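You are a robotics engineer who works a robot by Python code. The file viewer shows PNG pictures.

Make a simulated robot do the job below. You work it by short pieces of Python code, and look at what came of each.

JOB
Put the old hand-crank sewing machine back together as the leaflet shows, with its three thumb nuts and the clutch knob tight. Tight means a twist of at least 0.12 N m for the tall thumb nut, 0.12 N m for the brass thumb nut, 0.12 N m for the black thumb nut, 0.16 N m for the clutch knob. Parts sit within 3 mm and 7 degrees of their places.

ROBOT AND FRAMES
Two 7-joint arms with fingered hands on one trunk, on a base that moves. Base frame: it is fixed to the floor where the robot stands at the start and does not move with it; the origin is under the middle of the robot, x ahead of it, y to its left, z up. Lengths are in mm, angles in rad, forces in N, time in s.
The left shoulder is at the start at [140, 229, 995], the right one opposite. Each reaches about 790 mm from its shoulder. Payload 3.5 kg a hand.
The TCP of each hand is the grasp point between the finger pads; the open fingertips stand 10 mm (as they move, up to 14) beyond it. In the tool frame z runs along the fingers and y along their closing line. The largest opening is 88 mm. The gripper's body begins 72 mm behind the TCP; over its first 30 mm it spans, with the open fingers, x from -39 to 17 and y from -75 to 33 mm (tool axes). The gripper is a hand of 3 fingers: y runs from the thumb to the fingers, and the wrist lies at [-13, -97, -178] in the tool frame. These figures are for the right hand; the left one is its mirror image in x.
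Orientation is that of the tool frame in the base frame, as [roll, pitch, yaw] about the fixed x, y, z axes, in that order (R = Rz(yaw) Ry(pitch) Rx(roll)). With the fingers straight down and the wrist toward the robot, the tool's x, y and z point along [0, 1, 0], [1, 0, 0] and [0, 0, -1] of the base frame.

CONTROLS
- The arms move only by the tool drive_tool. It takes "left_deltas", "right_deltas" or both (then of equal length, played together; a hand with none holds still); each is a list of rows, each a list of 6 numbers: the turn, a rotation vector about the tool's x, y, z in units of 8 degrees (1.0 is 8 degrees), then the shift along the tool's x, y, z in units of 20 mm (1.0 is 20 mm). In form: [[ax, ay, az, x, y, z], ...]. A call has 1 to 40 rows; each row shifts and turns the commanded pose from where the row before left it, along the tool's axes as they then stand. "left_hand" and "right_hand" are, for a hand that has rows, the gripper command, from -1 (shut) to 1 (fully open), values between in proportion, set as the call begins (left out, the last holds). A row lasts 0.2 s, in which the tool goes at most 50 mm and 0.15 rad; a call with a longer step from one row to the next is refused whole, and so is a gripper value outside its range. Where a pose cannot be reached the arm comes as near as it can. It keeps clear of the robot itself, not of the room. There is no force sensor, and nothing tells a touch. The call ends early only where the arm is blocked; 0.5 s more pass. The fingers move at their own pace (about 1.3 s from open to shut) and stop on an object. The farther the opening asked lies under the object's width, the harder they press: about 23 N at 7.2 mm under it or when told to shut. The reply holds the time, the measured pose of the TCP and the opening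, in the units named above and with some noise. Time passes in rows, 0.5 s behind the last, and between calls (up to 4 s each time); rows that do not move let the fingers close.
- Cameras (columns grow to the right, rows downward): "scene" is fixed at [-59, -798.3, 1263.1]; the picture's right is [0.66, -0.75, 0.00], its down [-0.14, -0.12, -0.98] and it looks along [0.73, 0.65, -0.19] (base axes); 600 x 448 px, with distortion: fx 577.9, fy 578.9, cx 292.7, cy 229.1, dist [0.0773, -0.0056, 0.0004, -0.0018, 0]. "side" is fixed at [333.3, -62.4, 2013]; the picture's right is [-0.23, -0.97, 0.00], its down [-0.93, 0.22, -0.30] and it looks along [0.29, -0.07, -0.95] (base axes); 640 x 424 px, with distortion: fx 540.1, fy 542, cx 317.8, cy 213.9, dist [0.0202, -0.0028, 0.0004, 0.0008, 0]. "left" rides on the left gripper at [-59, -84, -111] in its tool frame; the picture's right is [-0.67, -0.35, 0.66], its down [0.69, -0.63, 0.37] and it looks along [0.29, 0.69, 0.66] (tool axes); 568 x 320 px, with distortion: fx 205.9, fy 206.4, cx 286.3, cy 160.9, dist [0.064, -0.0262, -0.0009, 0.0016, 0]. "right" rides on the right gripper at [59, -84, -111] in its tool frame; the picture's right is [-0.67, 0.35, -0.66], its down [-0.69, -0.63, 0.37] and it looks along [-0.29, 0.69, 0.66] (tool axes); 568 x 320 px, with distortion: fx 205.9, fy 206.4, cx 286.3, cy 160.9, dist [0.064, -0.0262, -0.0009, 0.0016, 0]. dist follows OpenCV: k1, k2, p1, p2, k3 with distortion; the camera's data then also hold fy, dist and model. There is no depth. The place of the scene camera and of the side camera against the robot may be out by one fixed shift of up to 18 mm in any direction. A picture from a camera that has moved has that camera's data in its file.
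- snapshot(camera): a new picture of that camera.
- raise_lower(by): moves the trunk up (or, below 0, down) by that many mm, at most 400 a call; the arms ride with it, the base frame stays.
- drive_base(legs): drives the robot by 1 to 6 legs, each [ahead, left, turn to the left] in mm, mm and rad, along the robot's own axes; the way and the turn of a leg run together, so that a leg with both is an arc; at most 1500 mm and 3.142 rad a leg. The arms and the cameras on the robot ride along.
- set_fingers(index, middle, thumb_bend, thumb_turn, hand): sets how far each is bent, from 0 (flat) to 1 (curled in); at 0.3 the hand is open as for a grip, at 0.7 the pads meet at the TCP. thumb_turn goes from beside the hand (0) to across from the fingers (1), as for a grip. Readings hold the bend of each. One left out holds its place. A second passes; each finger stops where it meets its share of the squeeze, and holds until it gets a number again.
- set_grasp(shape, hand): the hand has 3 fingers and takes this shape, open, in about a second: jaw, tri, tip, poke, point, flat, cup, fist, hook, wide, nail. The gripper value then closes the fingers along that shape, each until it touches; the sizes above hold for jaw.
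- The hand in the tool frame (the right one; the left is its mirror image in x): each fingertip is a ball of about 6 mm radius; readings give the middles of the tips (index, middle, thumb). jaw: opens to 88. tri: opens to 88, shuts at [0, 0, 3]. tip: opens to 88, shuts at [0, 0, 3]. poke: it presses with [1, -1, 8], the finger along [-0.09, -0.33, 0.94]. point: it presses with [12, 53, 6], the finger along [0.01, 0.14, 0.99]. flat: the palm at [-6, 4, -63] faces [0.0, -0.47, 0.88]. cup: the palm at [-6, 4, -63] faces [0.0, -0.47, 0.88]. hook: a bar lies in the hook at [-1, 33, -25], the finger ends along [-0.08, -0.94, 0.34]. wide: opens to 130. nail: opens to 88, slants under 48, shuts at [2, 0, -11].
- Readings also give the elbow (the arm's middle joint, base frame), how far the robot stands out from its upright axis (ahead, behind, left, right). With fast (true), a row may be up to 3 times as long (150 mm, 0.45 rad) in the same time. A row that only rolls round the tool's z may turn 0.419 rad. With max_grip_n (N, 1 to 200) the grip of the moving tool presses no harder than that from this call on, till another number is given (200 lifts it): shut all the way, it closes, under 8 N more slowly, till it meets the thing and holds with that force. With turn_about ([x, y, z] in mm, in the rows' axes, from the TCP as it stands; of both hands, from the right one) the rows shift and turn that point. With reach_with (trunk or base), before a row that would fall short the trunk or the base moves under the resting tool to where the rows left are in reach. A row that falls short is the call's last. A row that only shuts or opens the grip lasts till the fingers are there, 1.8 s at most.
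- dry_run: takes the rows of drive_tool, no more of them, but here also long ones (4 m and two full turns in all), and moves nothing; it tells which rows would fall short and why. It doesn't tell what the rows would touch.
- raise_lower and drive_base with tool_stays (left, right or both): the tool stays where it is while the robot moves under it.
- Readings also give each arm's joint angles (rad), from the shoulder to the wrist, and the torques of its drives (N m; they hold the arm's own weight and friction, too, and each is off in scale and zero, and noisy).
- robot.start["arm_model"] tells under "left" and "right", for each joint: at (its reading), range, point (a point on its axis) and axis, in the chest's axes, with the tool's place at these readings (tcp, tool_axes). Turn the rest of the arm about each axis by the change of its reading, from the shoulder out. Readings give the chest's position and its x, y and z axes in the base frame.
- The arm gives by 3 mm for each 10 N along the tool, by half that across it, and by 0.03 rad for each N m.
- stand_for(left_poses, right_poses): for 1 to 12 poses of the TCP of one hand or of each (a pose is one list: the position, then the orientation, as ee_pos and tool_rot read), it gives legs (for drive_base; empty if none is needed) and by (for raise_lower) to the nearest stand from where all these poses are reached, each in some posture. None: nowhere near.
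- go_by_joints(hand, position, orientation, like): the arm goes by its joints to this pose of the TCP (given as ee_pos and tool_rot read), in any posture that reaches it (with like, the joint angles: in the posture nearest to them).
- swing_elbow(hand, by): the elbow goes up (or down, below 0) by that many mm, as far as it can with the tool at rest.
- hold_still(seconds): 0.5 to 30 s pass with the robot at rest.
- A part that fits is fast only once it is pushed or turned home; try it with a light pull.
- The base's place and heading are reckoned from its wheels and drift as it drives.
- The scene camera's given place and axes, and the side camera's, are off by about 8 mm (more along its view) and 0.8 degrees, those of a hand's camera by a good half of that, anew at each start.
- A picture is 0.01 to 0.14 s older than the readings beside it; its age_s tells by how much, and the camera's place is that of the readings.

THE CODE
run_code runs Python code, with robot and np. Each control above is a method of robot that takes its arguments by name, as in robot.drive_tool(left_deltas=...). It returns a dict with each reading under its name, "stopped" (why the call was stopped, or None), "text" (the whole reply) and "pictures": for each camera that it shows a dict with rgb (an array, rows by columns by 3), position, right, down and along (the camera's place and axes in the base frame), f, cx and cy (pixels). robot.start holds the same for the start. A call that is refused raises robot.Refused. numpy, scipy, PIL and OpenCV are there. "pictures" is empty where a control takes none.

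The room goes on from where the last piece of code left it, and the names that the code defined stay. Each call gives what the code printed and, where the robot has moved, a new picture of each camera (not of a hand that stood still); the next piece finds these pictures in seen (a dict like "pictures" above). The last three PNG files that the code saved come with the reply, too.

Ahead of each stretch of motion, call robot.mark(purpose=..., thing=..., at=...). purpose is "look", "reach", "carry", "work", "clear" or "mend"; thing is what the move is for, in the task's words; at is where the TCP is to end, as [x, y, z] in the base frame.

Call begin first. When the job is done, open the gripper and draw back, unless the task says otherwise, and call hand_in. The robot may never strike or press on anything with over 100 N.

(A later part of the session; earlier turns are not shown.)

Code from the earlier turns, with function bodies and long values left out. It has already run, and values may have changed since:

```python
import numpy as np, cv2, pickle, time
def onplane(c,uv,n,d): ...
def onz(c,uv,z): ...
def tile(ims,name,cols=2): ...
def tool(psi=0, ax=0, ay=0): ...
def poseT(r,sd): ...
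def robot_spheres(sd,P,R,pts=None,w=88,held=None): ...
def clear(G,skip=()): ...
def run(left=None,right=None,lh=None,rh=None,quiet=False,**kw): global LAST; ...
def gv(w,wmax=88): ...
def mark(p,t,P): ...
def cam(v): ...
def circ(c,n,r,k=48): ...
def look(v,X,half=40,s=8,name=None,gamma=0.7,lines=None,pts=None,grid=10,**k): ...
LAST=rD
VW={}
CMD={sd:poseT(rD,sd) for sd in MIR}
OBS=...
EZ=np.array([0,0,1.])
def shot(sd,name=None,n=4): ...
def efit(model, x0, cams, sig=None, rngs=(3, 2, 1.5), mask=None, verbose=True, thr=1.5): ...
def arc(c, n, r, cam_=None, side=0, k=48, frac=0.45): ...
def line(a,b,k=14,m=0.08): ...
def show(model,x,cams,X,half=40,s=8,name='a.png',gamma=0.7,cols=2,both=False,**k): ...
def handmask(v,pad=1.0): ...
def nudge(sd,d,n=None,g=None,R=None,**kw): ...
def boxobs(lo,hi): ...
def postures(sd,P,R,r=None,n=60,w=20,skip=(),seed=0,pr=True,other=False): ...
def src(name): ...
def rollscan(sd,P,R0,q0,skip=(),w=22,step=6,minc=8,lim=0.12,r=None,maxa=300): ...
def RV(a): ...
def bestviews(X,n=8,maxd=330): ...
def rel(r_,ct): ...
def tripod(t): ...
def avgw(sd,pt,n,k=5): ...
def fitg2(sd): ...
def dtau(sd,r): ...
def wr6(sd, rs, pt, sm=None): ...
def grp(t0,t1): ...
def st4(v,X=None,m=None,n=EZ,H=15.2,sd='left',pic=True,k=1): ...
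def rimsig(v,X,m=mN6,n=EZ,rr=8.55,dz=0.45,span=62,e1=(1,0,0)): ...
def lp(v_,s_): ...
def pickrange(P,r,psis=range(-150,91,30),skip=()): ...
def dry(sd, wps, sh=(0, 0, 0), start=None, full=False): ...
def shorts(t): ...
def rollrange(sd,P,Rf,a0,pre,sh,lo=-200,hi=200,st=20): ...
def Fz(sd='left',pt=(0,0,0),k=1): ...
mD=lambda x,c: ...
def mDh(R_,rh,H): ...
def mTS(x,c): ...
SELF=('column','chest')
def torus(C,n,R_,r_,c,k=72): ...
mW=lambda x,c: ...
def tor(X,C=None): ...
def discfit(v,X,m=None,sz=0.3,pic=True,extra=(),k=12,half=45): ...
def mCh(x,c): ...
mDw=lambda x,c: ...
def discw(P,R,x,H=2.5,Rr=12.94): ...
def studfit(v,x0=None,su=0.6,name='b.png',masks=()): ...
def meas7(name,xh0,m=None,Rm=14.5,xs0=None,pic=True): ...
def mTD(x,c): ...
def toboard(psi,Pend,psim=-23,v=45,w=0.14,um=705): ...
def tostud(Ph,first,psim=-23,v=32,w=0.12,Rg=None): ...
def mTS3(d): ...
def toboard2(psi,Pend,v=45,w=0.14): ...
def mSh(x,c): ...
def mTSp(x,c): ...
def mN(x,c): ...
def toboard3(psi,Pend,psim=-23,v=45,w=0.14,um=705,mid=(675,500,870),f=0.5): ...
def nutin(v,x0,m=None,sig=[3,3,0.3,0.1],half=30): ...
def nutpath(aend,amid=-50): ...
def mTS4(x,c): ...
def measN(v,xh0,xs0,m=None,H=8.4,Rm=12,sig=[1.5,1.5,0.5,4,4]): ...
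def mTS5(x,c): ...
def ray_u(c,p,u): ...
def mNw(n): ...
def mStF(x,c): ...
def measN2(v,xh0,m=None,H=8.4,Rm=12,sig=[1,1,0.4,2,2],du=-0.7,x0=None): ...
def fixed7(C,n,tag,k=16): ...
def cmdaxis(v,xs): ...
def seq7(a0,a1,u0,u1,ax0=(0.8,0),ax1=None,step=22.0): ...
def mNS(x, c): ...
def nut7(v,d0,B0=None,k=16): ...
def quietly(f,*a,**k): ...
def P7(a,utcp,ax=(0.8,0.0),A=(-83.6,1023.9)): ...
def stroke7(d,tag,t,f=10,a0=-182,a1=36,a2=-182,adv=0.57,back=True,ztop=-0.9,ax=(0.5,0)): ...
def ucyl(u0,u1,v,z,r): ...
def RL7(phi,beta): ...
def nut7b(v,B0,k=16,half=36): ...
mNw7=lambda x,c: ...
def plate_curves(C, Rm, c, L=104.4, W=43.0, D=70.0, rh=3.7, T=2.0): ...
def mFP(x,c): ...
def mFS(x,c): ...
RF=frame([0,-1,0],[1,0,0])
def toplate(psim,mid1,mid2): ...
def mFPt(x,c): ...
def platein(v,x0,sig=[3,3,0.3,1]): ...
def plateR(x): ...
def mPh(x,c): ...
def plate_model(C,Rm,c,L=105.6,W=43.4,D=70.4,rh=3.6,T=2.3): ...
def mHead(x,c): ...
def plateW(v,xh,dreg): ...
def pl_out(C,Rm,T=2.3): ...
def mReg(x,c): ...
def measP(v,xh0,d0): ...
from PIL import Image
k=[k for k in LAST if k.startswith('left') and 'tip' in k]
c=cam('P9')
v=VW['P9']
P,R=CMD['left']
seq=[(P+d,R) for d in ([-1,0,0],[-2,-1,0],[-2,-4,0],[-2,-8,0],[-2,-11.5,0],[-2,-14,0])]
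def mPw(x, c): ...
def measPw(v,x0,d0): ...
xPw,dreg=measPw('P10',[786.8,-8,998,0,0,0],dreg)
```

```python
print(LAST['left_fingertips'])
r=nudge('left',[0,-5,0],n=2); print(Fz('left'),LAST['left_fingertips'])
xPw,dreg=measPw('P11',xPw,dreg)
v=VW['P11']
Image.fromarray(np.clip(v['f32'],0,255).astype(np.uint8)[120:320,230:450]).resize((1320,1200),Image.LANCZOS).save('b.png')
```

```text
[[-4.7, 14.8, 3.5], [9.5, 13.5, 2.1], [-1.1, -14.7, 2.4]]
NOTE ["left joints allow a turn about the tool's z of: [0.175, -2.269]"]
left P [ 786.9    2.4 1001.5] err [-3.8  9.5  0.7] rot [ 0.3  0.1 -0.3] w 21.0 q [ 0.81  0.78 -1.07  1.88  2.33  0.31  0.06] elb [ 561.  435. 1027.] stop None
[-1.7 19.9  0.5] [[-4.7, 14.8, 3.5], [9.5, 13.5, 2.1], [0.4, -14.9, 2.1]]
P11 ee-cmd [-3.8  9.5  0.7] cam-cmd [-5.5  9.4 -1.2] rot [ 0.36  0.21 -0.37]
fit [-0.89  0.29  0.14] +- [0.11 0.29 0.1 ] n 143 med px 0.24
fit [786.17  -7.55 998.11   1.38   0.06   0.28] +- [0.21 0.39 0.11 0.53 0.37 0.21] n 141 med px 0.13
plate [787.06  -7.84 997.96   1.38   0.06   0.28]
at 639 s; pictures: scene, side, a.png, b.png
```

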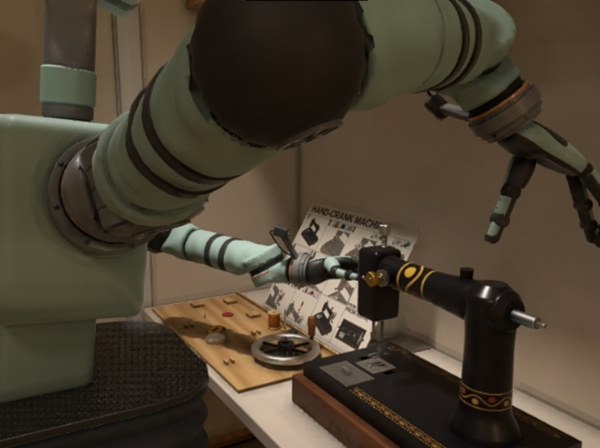

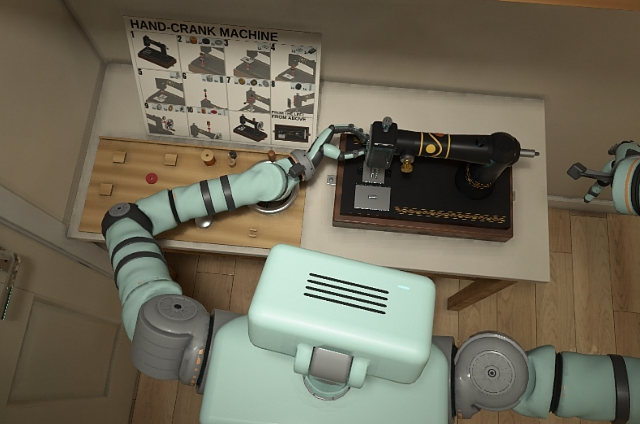

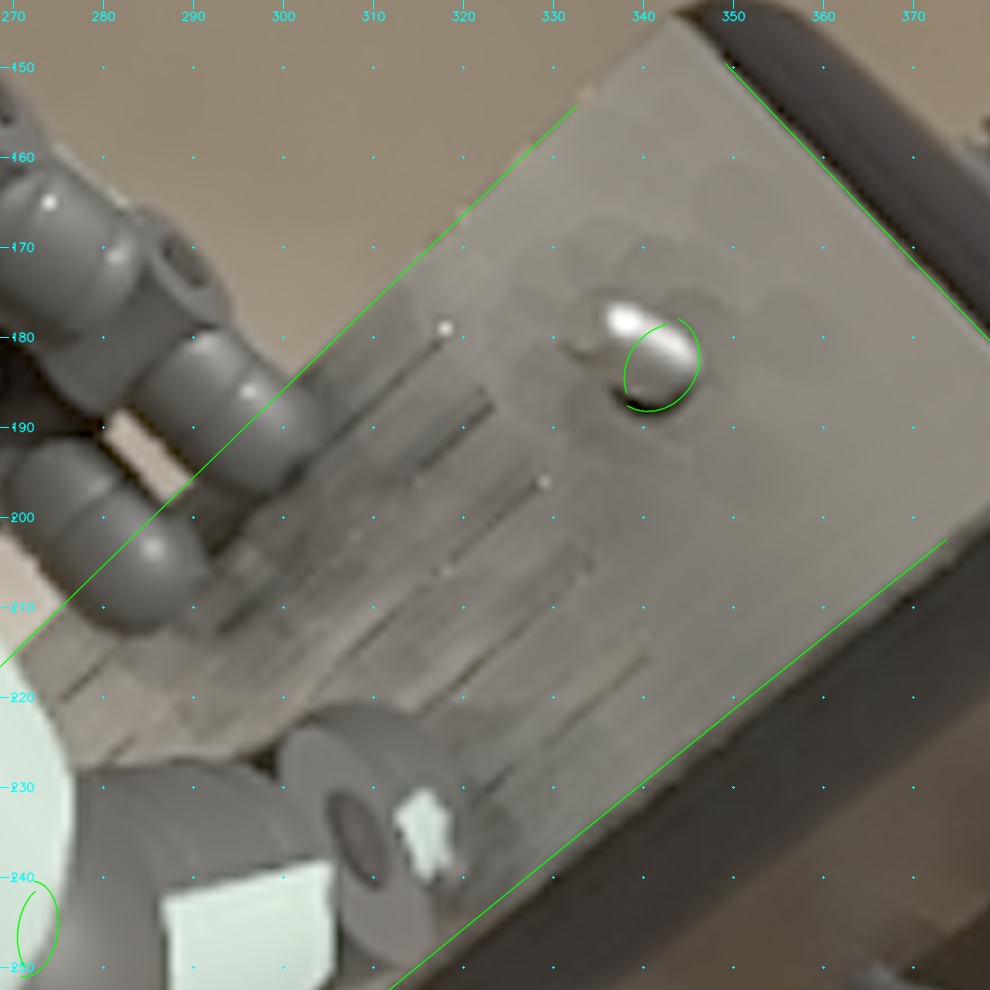

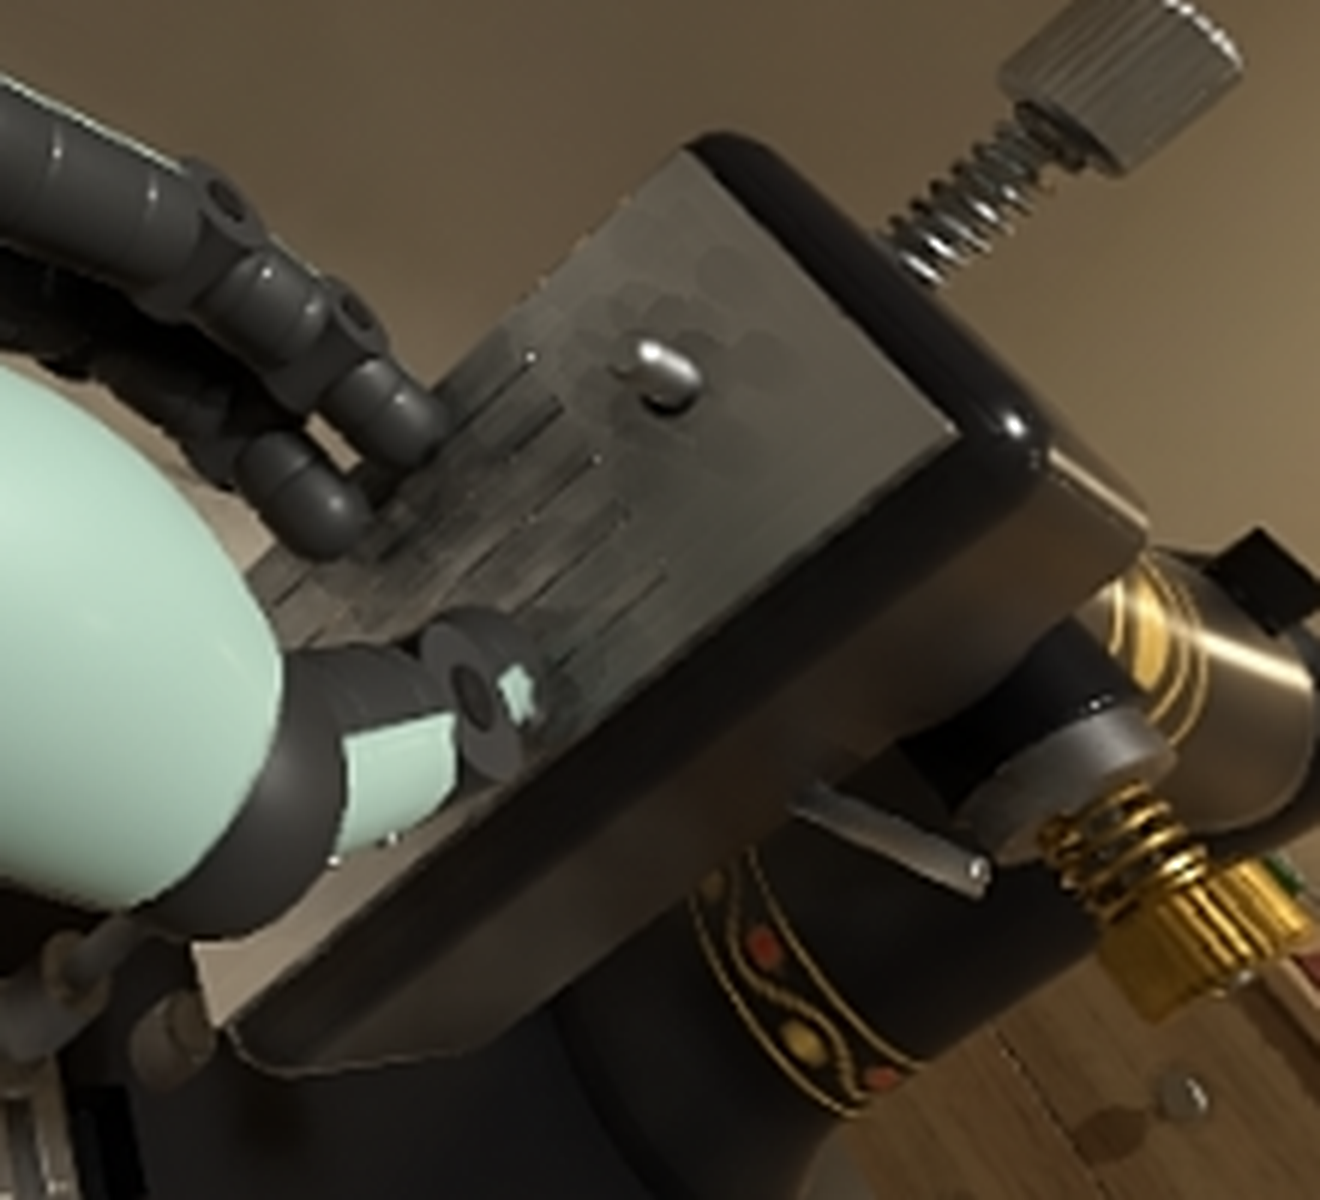

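```python
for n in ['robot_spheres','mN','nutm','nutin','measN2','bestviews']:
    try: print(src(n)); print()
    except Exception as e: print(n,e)
print(bestviews(np.array([824.5,307.5,795]),5,400))
```

```text
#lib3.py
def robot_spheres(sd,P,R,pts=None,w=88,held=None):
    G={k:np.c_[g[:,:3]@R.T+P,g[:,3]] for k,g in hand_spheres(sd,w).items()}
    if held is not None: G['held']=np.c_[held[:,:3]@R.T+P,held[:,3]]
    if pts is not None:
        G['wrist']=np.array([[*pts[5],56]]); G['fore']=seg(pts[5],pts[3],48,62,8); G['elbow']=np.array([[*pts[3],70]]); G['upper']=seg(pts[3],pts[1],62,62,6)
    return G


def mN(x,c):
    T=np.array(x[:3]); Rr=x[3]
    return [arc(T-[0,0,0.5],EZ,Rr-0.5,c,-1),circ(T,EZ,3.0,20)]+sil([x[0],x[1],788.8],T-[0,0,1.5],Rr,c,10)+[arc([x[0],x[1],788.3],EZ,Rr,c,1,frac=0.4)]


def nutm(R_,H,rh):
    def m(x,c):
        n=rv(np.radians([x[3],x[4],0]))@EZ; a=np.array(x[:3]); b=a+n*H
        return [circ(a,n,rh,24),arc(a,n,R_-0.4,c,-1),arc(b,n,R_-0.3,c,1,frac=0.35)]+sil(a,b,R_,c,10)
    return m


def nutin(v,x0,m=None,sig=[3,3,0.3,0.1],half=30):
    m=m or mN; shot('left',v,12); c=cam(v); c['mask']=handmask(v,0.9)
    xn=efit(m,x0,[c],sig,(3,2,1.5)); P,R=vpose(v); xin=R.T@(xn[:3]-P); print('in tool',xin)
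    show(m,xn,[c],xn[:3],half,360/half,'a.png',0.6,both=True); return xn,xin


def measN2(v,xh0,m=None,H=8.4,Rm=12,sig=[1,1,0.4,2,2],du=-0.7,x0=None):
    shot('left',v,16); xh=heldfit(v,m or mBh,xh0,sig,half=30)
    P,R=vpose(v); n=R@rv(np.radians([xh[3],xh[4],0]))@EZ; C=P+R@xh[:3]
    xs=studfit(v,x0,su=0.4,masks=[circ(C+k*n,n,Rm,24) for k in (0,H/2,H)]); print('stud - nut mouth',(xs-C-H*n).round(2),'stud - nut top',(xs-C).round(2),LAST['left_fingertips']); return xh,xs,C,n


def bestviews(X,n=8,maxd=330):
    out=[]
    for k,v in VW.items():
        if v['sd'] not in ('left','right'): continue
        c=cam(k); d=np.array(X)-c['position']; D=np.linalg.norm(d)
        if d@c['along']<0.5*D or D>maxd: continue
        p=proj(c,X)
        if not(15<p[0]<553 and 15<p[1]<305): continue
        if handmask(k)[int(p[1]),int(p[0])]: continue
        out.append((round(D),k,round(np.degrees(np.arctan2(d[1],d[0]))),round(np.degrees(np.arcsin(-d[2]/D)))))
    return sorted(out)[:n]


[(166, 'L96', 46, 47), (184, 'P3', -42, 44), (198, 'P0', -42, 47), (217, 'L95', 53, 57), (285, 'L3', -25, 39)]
at 639 s; pictures: none, as the robot has not moved
```

```python
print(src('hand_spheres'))
X=np.array([824.5,307.5,795.5])
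tile([look(cam(k),X+[-8,0,10],50,9,None,0.6,mN([824.5,307.5,795.5,9.4],cam(k))) for k in ('L96','P3','P0','L95')],'a.png',2)
for k in ('blnut','stand','pin','lip','spool','leaflet'): print(k,OBS[k] if not isinstance(OBS[k],np.ndarray) or OBS[k].size<20 else OBS[k].shape)
```

```text
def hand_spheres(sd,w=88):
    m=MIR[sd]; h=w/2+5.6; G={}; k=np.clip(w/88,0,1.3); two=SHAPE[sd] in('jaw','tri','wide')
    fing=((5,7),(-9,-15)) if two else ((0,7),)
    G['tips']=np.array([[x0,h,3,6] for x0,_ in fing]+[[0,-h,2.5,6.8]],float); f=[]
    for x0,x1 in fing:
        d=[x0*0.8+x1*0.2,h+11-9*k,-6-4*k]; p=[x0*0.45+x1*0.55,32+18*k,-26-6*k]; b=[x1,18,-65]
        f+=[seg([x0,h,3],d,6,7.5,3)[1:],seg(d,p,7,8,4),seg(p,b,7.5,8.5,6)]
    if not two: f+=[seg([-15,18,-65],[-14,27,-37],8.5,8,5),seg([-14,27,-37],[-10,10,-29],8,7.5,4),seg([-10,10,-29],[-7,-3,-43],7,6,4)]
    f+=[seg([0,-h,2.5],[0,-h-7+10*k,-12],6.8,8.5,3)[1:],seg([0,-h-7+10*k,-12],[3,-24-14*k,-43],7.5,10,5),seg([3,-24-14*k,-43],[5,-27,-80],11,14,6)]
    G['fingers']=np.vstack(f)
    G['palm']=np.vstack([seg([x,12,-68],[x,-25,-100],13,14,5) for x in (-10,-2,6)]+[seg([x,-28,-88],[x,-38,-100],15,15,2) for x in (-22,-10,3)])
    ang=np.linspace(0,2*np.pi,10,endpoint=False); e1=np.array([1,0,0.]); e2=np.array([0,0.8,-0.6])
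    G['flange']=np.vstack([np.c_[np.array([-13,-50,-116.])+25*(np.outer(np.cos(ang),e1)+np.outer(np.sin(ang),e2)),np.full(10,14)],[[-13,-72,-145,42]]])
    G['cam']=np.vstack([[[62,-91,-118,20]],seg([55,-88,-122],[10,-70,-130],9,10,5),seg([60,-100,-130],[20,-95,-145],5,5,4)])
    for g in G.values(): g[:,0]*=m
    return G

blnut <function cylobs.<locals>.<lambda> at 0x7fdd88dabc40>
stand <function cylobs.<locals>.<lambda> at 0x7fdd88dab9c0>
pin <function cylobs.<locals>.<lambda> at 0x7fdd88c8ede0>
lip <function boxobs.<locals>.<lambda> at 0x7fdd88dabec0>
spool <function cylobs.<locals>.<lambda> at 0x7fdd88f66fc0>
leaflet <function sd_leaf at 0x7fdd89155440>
at 639 s; pictures: a.png
```

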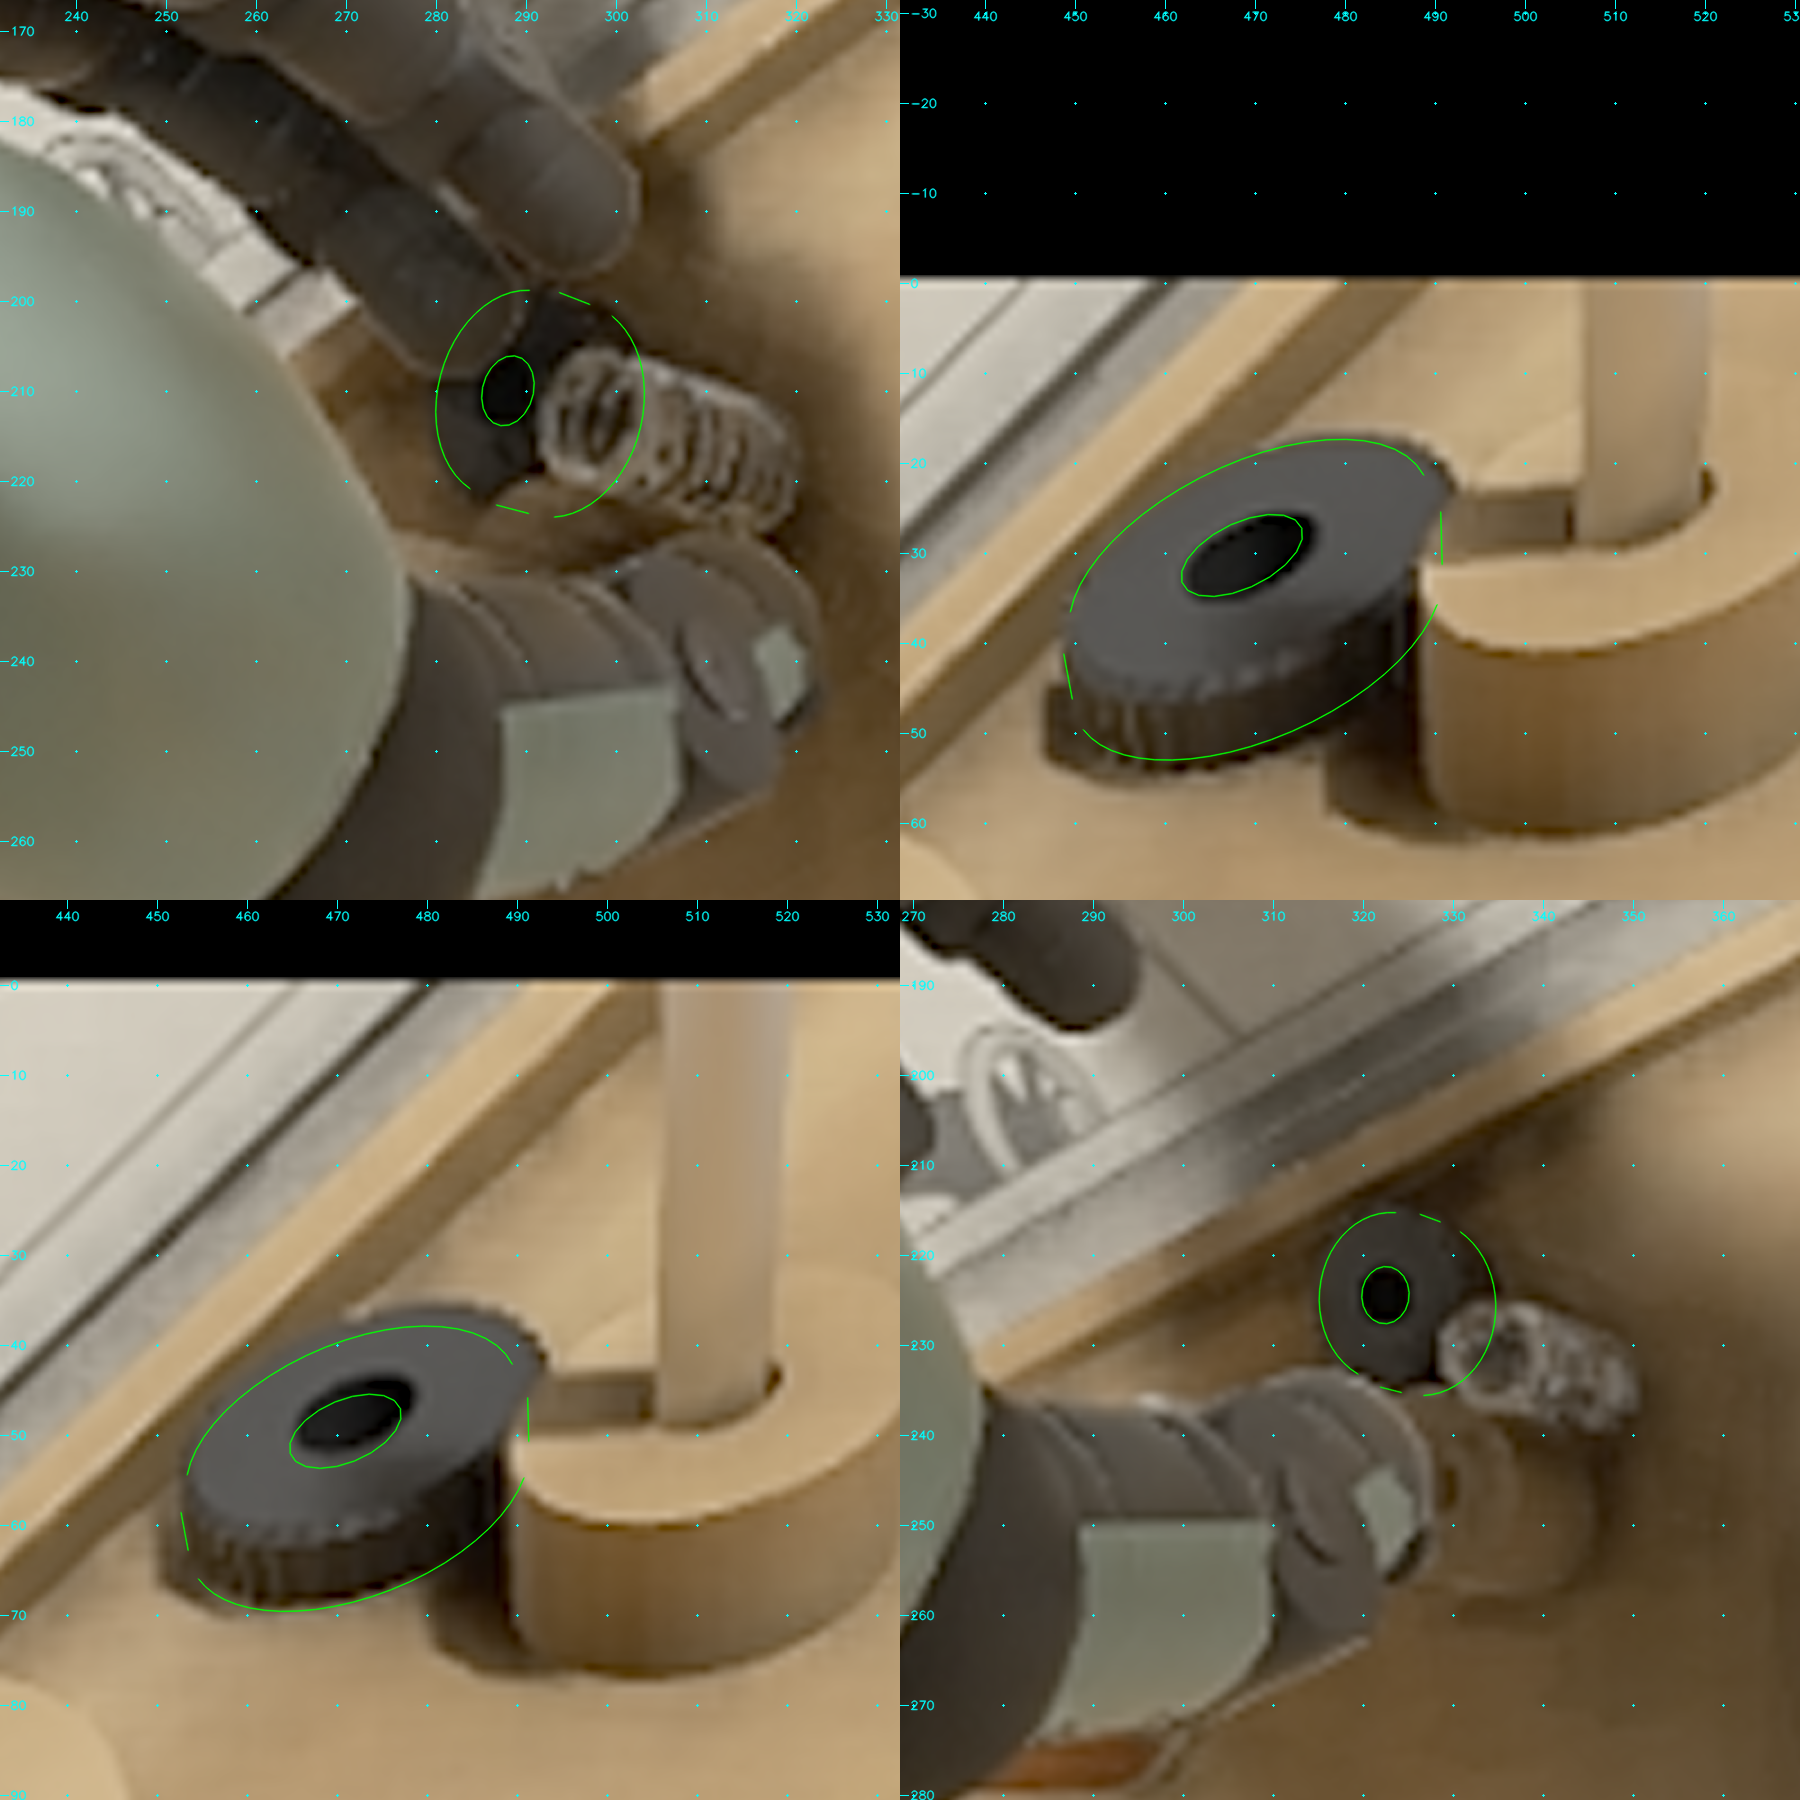

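```python
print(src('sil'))
def mG(x,c):
    # x: nut u,v,top,R ; lip u_in, top, width, slope ; stand u,v,top,R ; pin u,v ; board z; offsets
    o=[]
    T=np.array(x[:3]); Rr=x[3]; zb=788
    o+=[arc(T-[0,0,0.5],EZ,Rr-0.5,c,-1,frac=0.4),circ(T,EZ,3.2,20),arc([x[0],x[1],zb+0.3],EZ,Rr,c,1,frac=0.3)]
    for (du,z) in ((0,zb),(0,x[5]),(x[6],x[5])):
        o.append(line([x[4]+du,315,z],[x[4]+du,355,z],20))
    return o
X=np.array([824.5,307.5,795.5])
ims=[]
for k in ('P3','P0','L95','L96'):
    c=cam(k); ims.append(look(c,X+[0,5,0],45,10,None,0.6,mG([824.5,307.5,795.5,9.4,835,795,5],c)))
tile(ims,'a.png',2)
```

```text
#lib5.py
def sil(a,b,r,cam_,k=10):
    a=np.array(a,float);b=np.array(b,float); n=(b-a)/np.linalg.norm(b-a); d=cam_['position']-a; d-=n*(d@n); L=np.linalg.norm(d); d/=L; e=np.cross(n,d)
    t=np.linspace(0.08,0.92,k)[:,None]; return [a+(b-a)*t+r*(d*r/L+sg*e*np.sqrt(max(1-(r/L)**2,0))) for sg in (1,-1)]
at 639 s; pictures: a.png
```

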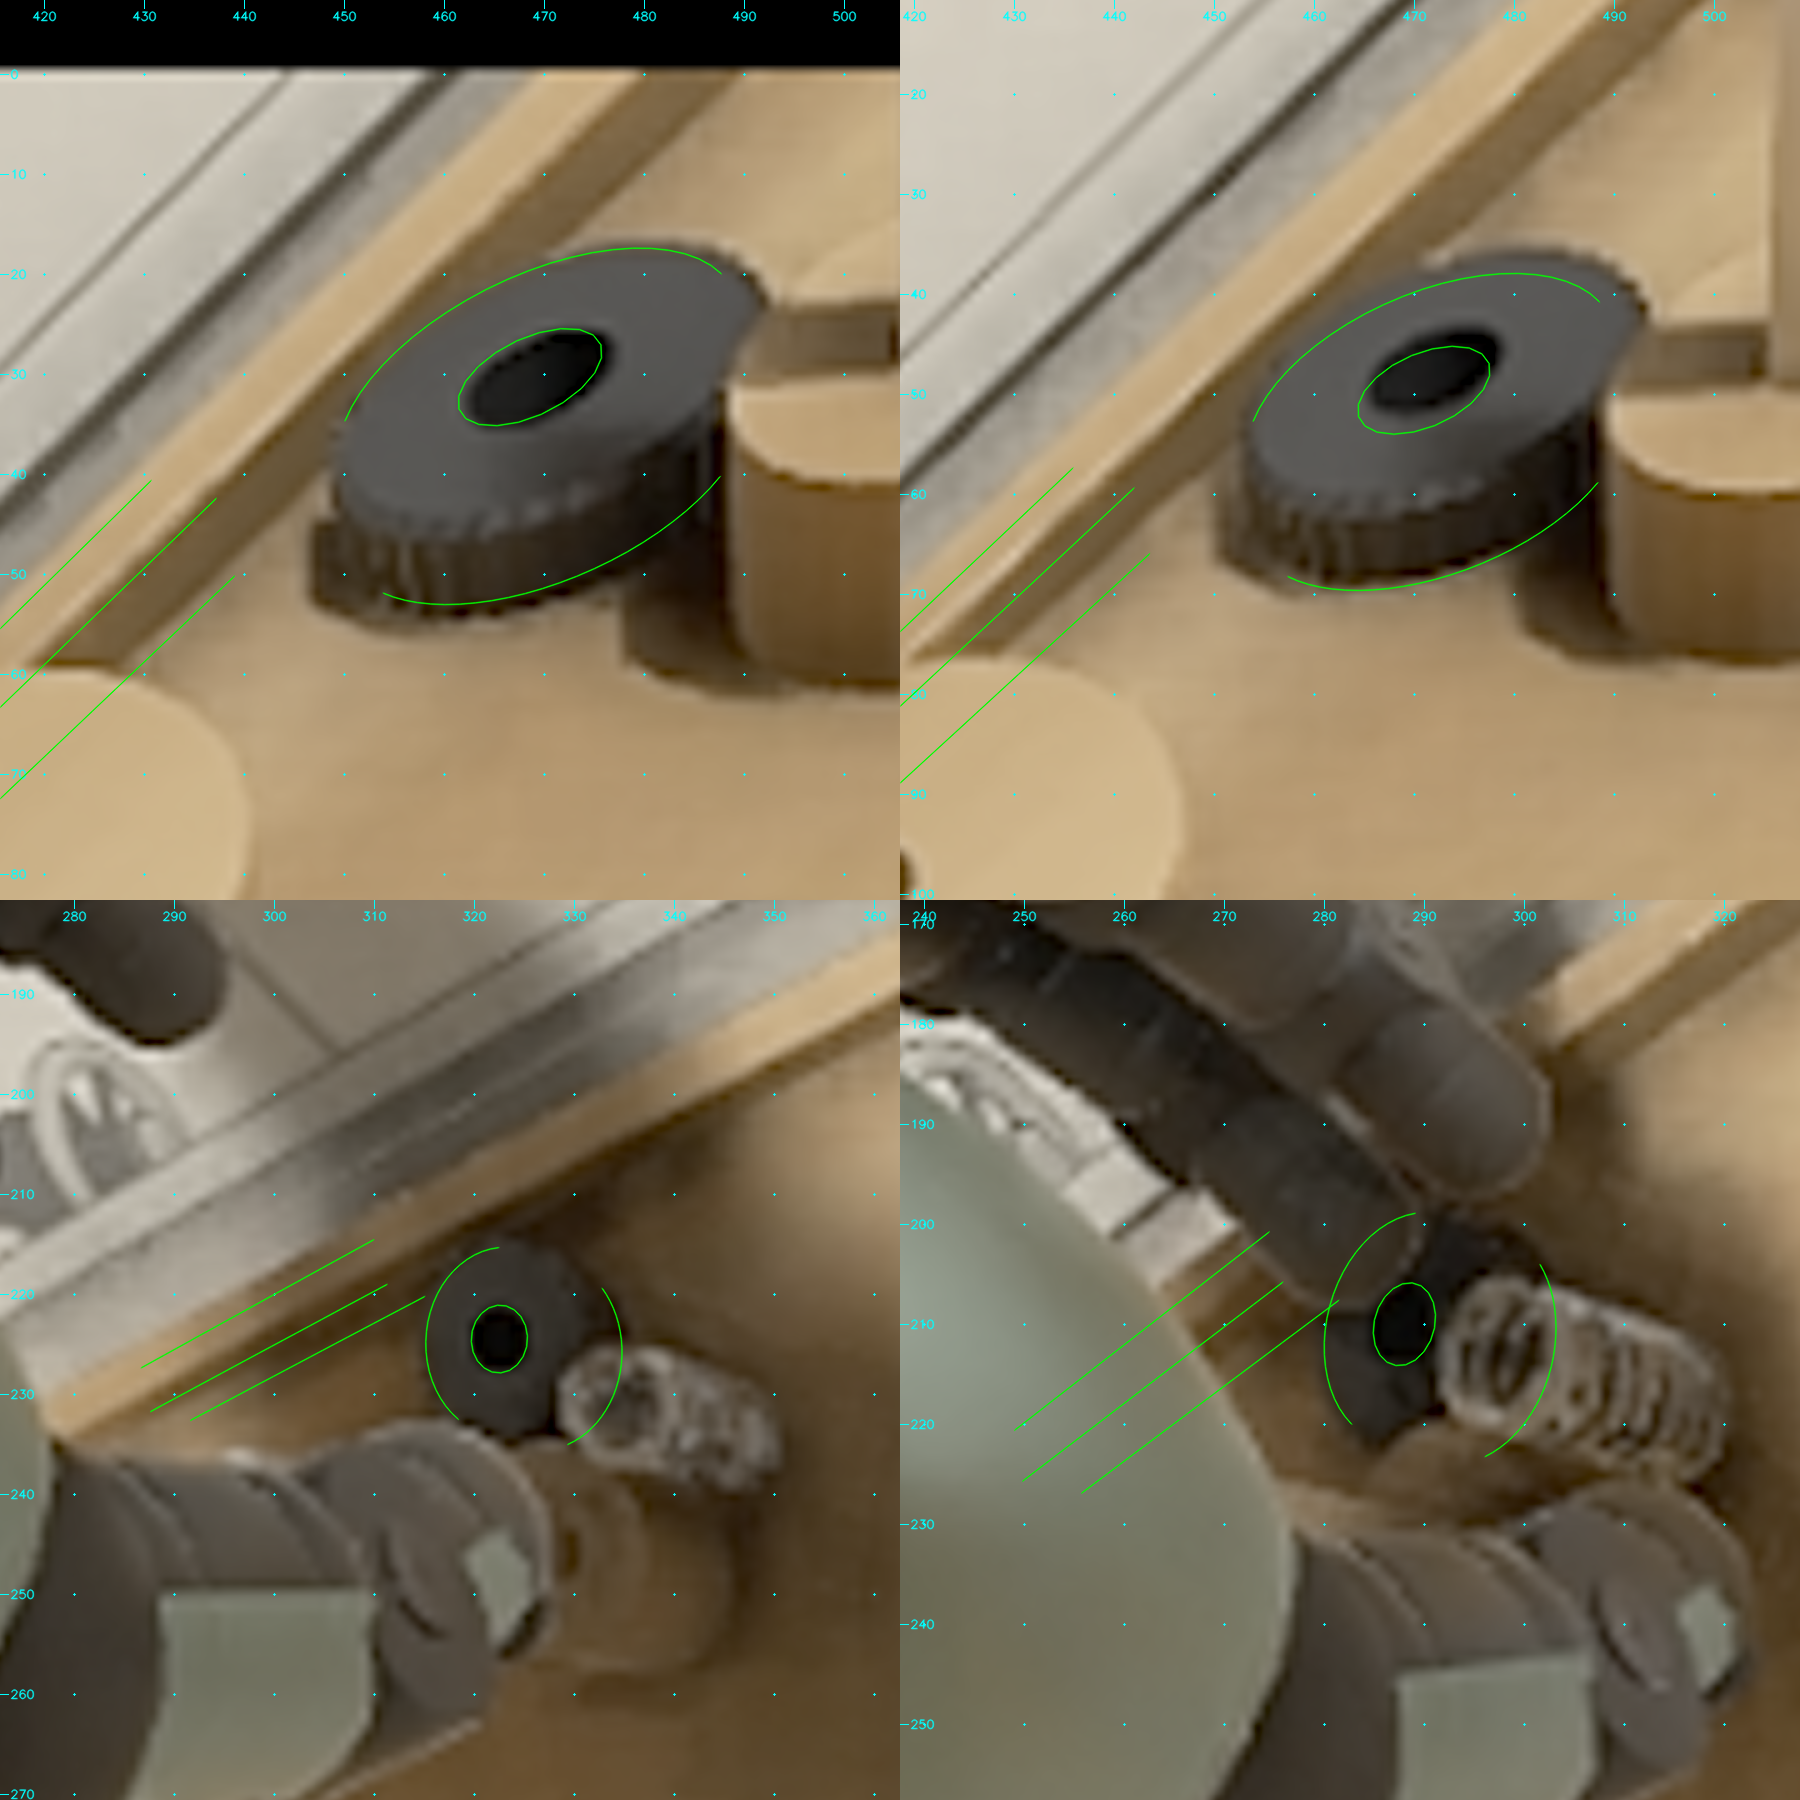

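```python
def mG(x,c):
    o=[]
    T=np.array(x[:3]); Rr=x[3]; zb=x[7]
    o+=[arc(T-[0,0,0.5],EZ,Rr-0.5,c,-1,frac=0.4),circ(T,EZ,3.0,20),arc([x[0],x[1],zb+0.3],EZ,Rr,c,1,frac=0.3)]
    for (du,z) in ((0,zb),(0,x[5]),(x[6],x[5])):
        o.append(line([x[4]+du,315,z],[x[4]+du,340,z],20)); o.append(line([x[4]+du,260,z],[x[4]+du,285,z],20))
    return o
cs=[cam(k) for k in ('P3','L95')]
for c,k in zip(cs,('P3','L95')): c['mask']=handmask(k,1.0)
xG=efit(mG,[824.5,307.5,795.5,9.4,838,792.5,4,788],cs,[1,1,0.5,0.3,2,2,1,0.3],(2.5,2,1.5),thr=1.0)
show(mG,xG,cs,X,45,10,'a.png',0.6)
```

```text
fit [823.92 307.61 795.6   10.03 839.94 790.36   4.91 787.88] +- [0.22 0.14 0.26 0.15 0.24 0.39 0.26 0.25] n 287 med px 0.36
at 639 s; pictures: a.png
```

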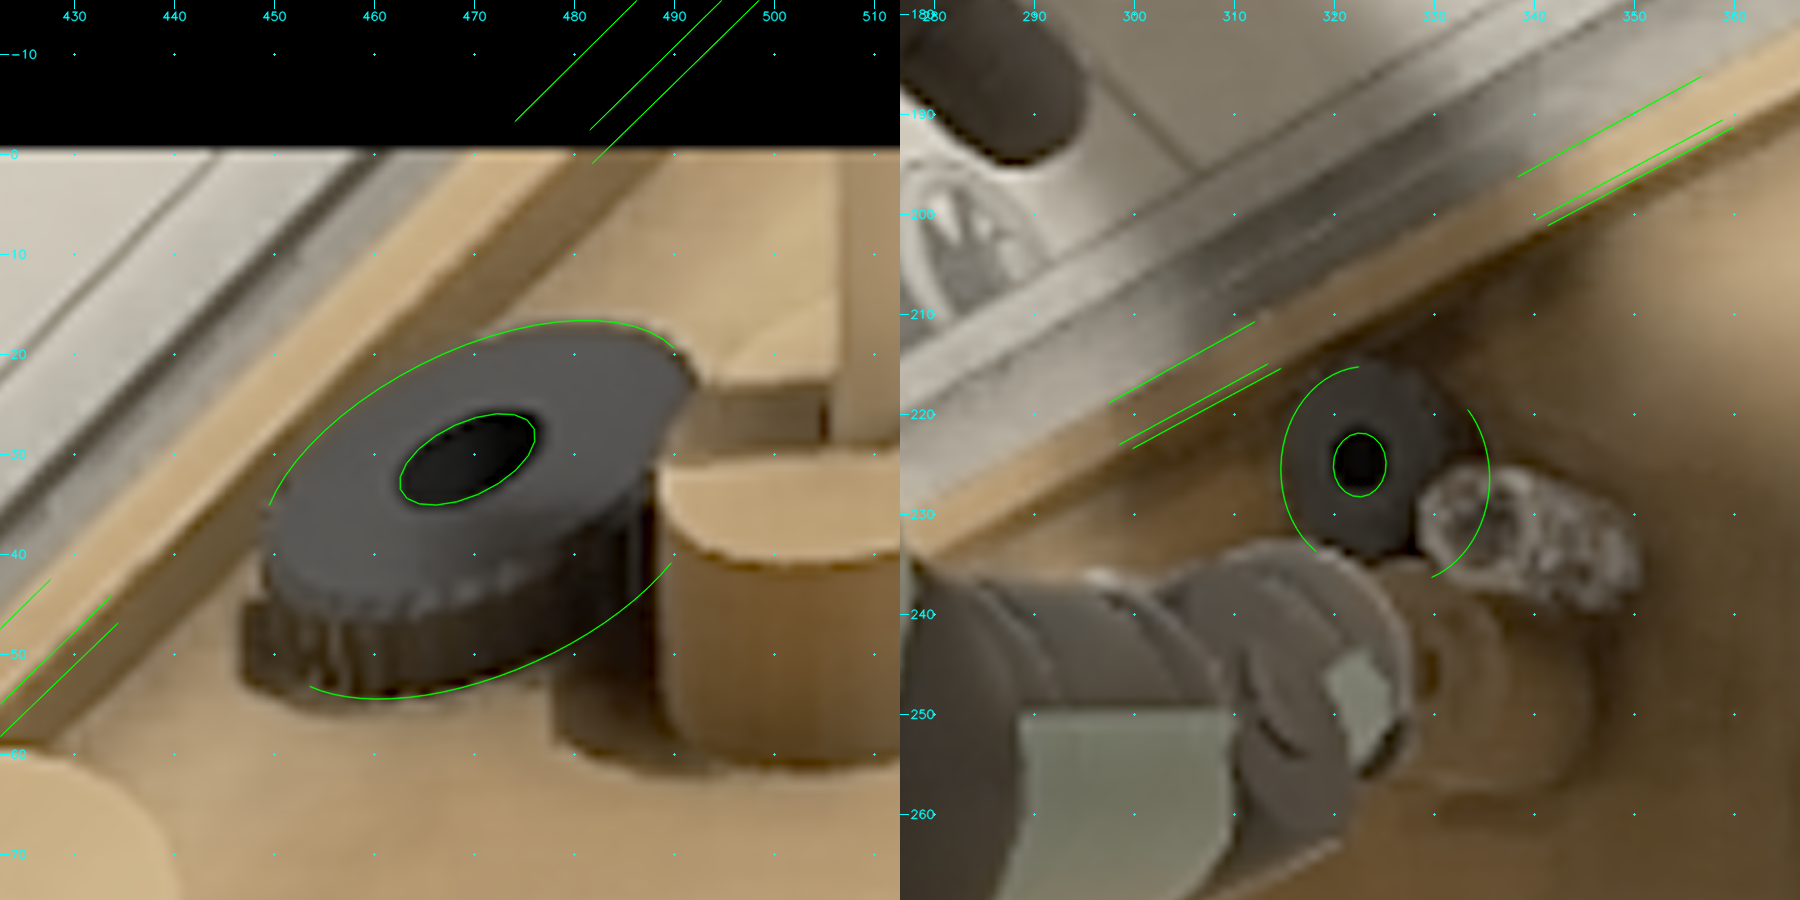

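```python
c=cam('P3')
for p in ((430,57.5),(489,0)): print('base',onz(c,p,788).round(1))
ub=np.mean([onz(c,p,788)[0] for p in ((430,57.5),(489,0))])
for p in ((421,57),(478.5,0)): print('top in',onplane(c,p,np.array([1.,0,0]),ub).round(1))
c=cam('L95')
for p in ((290,232.5),(366,191.3)): print('base',onz(c,p,788).round(1))
for p in ((280,234.3),(366,188)): print('top in',onplane(c,p,np.array([1.,0,0]),ub).round(1))
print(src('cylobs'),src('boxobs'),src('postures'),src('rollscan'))
```

```text
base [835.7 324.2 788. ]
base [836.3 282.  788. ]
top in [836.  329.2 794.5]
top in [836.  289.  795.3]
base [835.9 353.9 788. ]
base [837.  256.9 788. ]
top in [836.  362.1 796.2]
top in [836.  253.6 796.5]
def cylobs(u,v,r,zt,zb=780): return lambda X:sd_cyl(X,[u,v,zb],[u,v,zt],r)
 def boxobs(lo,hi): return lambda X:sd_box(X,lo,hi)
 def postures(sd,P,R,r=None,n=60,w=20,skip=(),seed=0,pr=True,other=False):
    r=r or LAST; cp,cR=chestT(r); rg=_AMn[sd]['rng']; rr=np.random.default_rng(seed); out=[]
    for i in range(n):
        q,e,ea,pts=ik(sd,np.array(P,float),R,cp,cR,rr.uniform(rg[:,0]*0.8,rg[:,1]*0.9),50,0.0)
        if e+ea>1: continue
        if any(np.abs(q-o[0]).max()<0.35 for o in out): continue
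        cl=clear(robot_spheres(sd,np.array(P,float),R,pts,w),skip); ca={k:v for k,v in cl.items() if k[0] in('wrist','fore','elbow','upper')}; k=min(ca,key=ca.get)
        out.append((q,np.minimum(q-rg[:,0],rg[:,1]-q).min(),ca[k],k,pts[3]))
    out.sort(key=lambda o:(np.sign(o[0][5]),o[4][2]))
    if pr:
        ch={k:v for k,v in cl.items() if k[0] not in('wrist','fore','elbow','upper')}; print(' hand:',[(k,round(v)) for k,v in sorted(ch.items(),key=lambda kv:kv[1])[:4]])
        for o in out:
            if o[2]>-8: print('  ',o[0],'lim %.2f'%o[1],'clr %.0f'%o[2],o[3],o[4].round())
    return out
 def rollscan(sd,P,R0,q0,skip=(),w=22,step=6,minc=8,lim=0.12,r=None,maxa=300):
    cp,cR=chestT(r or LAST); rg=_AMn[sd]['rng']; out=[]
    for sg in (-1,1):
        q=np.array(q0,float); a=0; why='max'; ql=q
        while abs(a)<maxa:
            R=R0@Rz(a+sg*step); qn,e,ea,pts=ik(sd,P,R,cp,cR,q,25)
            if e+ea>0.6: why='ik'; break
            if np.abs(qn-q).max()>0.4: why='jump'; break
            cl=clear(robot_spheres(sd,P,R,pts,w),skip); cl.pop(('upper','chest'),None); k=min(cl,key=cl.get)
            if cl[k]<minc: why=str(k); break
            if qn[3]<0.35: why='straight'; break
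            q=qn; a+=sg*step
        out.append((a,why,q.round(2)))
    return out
at 639 s; pictures: none, as the robot has not moved
```

```python
OBS['lip']=boxobs([836,122,780],[841,560,795.5]); OBS['fplate']=boxobs([765,-12,945],[808.7,-7.8,1051])
BN=np.array([824.3,307.5,795.5])
for psi in (-95,-100,-105):
  R=tool(psi)
  for w in (34,18):
    P=BN+[0,0,1.9]-R@np.array([2,0.4,0]); cl=clear(robot_spheres('left',P,R,None,w),('blnut','table'))
    print(psi,w,[(k,round(v,1)) for k,v in sorted(cl.items(),key=lambda kv:kv[1])[:6]])
R=tool(-100); P=BN+[0,0,1.9]-R@np.array([2,0.4,0])
o=postures('left',P,R,skip=SELF+('blnut',) if isinstance(SELF,tuple) else tuple(SELF)+('blnut',),w=34)
print(SELF)
print(rollscan('left',np.array([786.8,3,1034.]),RV(90),LAST['left_joint angles'],skip=tuple(SELF)+('fstud','fplate','head'),w=30))
```

```text
-95 34 [(('tips', 'lip'), 0.7), (('fingers', 'lip'), 0.9), (('fingers', 'spool'), 6.8), (('palm', 'pin'), 7.3), (('tips', 'stand'), 7.8), (('fingers', 'stand'), 9.9)]
-95 18 [(('tips', 'lip'), -0.0), (('fingers', 'lip'), 0.2), (('tips', 'stand'), 2.3), (('fingers', 'stand'), 4.3), (('palm', 'pin'), 7.3), (('tips', 'pin'), 8.8)]
-100 34 [(('tips', 'lip'), 2.7), (('fingers', 'lip'), 2.9), (('tips', 'stand'), 6.0), (('palm', 'pin'), 6.5), (('fingers', 'stand'), 8.1), (('fingers', 'spool'), 8.2)]
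-100 18 [(('tips', 'stand'), 0.9), (('tips', 'lip'), 1.3), (('fingers', 'lip'), 1.6), (('fingers', 'stand'), 2.7), (('palm', 'pin'), 6.5), (('tips', 'pin'), 7.4)]
-105 34 [(('tips', 'lip'), 0.9), (('fingers', 'lip'), 2.2), (('tips', 'stand'), 4.3), (('palm', 'pin'), 5.9), (('fingers', 'stand'), 6.3), (('fingers', 'pin'), 7.9)]
-105 18 [(('tips', 'stand'), -0.5), (('fingers', 'stand'), 1.0), (('tips', 'lip'), 2.6), (('fingers', 'lip'), 3.2), (('palm', 'pin'), 5.9), (('tips', 'pin'), 6.0)]
 hand: [(('tips', 'table'), 1), (('tips', 'lip'), 3), (('fingers', 'lip'), 3), (('fingers', 'table'), 5)]
   [ 0.76  0.34  0.25  0.94  1.66 -2.32 -0.94] lim 0.54 clr 49 ('wrist', 'leaflet') [569. 350. 980.]
   [ 0.86  0.14  0.73  0.94  1.3  -2.57 -0.98] lim 0.30 clr 49 ('wrist', 'leaflet') [584. 297. 984.]
   [ 0.78  0.64 -0.37  0.94  2.03 -1.89 -1.05] lim 0.83 clr 49 ('wrist', 'leaflet') [ 567.  414. 1014.]
   [ 0.9   0.82 -0.87  0.95  2.33 -1.58 -1.2 ] lim 0.53 clr 49 ('wrist', 'leaflet') [ 579.  441. 1057.]
   [ 1.05  0.89 -1.25  0.95  2.59 -1.4  -1.35] lim 0.28 clr 49 ('wrist', 'leaflet') [ 593.  446. 1092.]
   [ 1.45  0.07  2.2   0.95 -0.52 -2.03 -1.93] lim 0.37 clr 49 ('wrist', 'leaflet') [ 652.  240. 1104.]
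   [ 1.53  0.76 -2.46  0.94 -2.6  -1.18 -1.94] lim 0.11 clr 49 ('wrist', 'leaflet') [ 645.  389. 1174.]
   [0.82 0.19 0.6  0.94 2.55 2.52 0.19] lim 0.31 clr 49 ('wrist', 'leaflet') [579. 310. 981.]
   [ 0.75  0.52 -0.1   0.94 -2.68  2.08  0.74] lim 0.18 clr 49 ('wrist', 'leaflet') [565. 389. 995.]
   [ 0.94  0.06  0.97  0.95  2.06  2.6  -0.07] lim 0.26 clr 49 ('wrist', 'leaflet') [595. 274. 996.]
   [ 1.11 -0.01  1.38  0.95  1.71  2.51 -0.2 ] lim 0.35 clr 49 ('wrist', 'leaflet') [ 615.  246. 1025.]
   [ 0.81  0.72 -0.56  0.94 -2.09  1.76  0.94] lim 0.78 clr 49 ('wrist', 'leaflet') [ 571.  427. 1030.]
   [ 0.93  0.84 -0.95  0.95 -1.66  1.54  1.01] lim 0.91 clr 49 ('wrist', 'leaflet') [ 582.  443. 1065.]
   [ 1.31  0.    1.84  0.95  1.44  2.26 -0.2 ] lim 0.40 clr 49 ('wrist', 'leaflet') [ 637.  234. 1068.]
   [ 1.21  0.91 -1.62  0.95 -0.98  1.26  0.93] lim 0.92 clr 49 ('wrist', 'leaflet') [ 608.  440. 1123.]
   [ 1.53  0.16  2.46  0.94  1.1   1.85 -0.08] lim 0.10 clr 49 ('wrist', 'leaflet') [ 660.  253. 1130.]
   [ 1.38  0.87 -2.02  0.95 -0.57  1.18  0.78] lim 0.54 clr 49 ('wrist', 'leaflet') [ 626.  422. 1152.]
   [ 1.55  0.74 -2.53  0.94 -0.02  1.19  0.52] lim 0.03 clr 49 ('wrist', 'leaflet') [ 648.  383. 1177.]
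('column', 'chest')
[(-126, 'ik', array([ 1.34,  0.77, -1.22,  1.42,  2.83, -1.27,  2.84])), (138, 'ik', array([ 0.91, -0.08,  0.28,  0.88,  2.83, -2.46, -1.34]))]
at 639 s; pictures: none, as the robot has not moved
```

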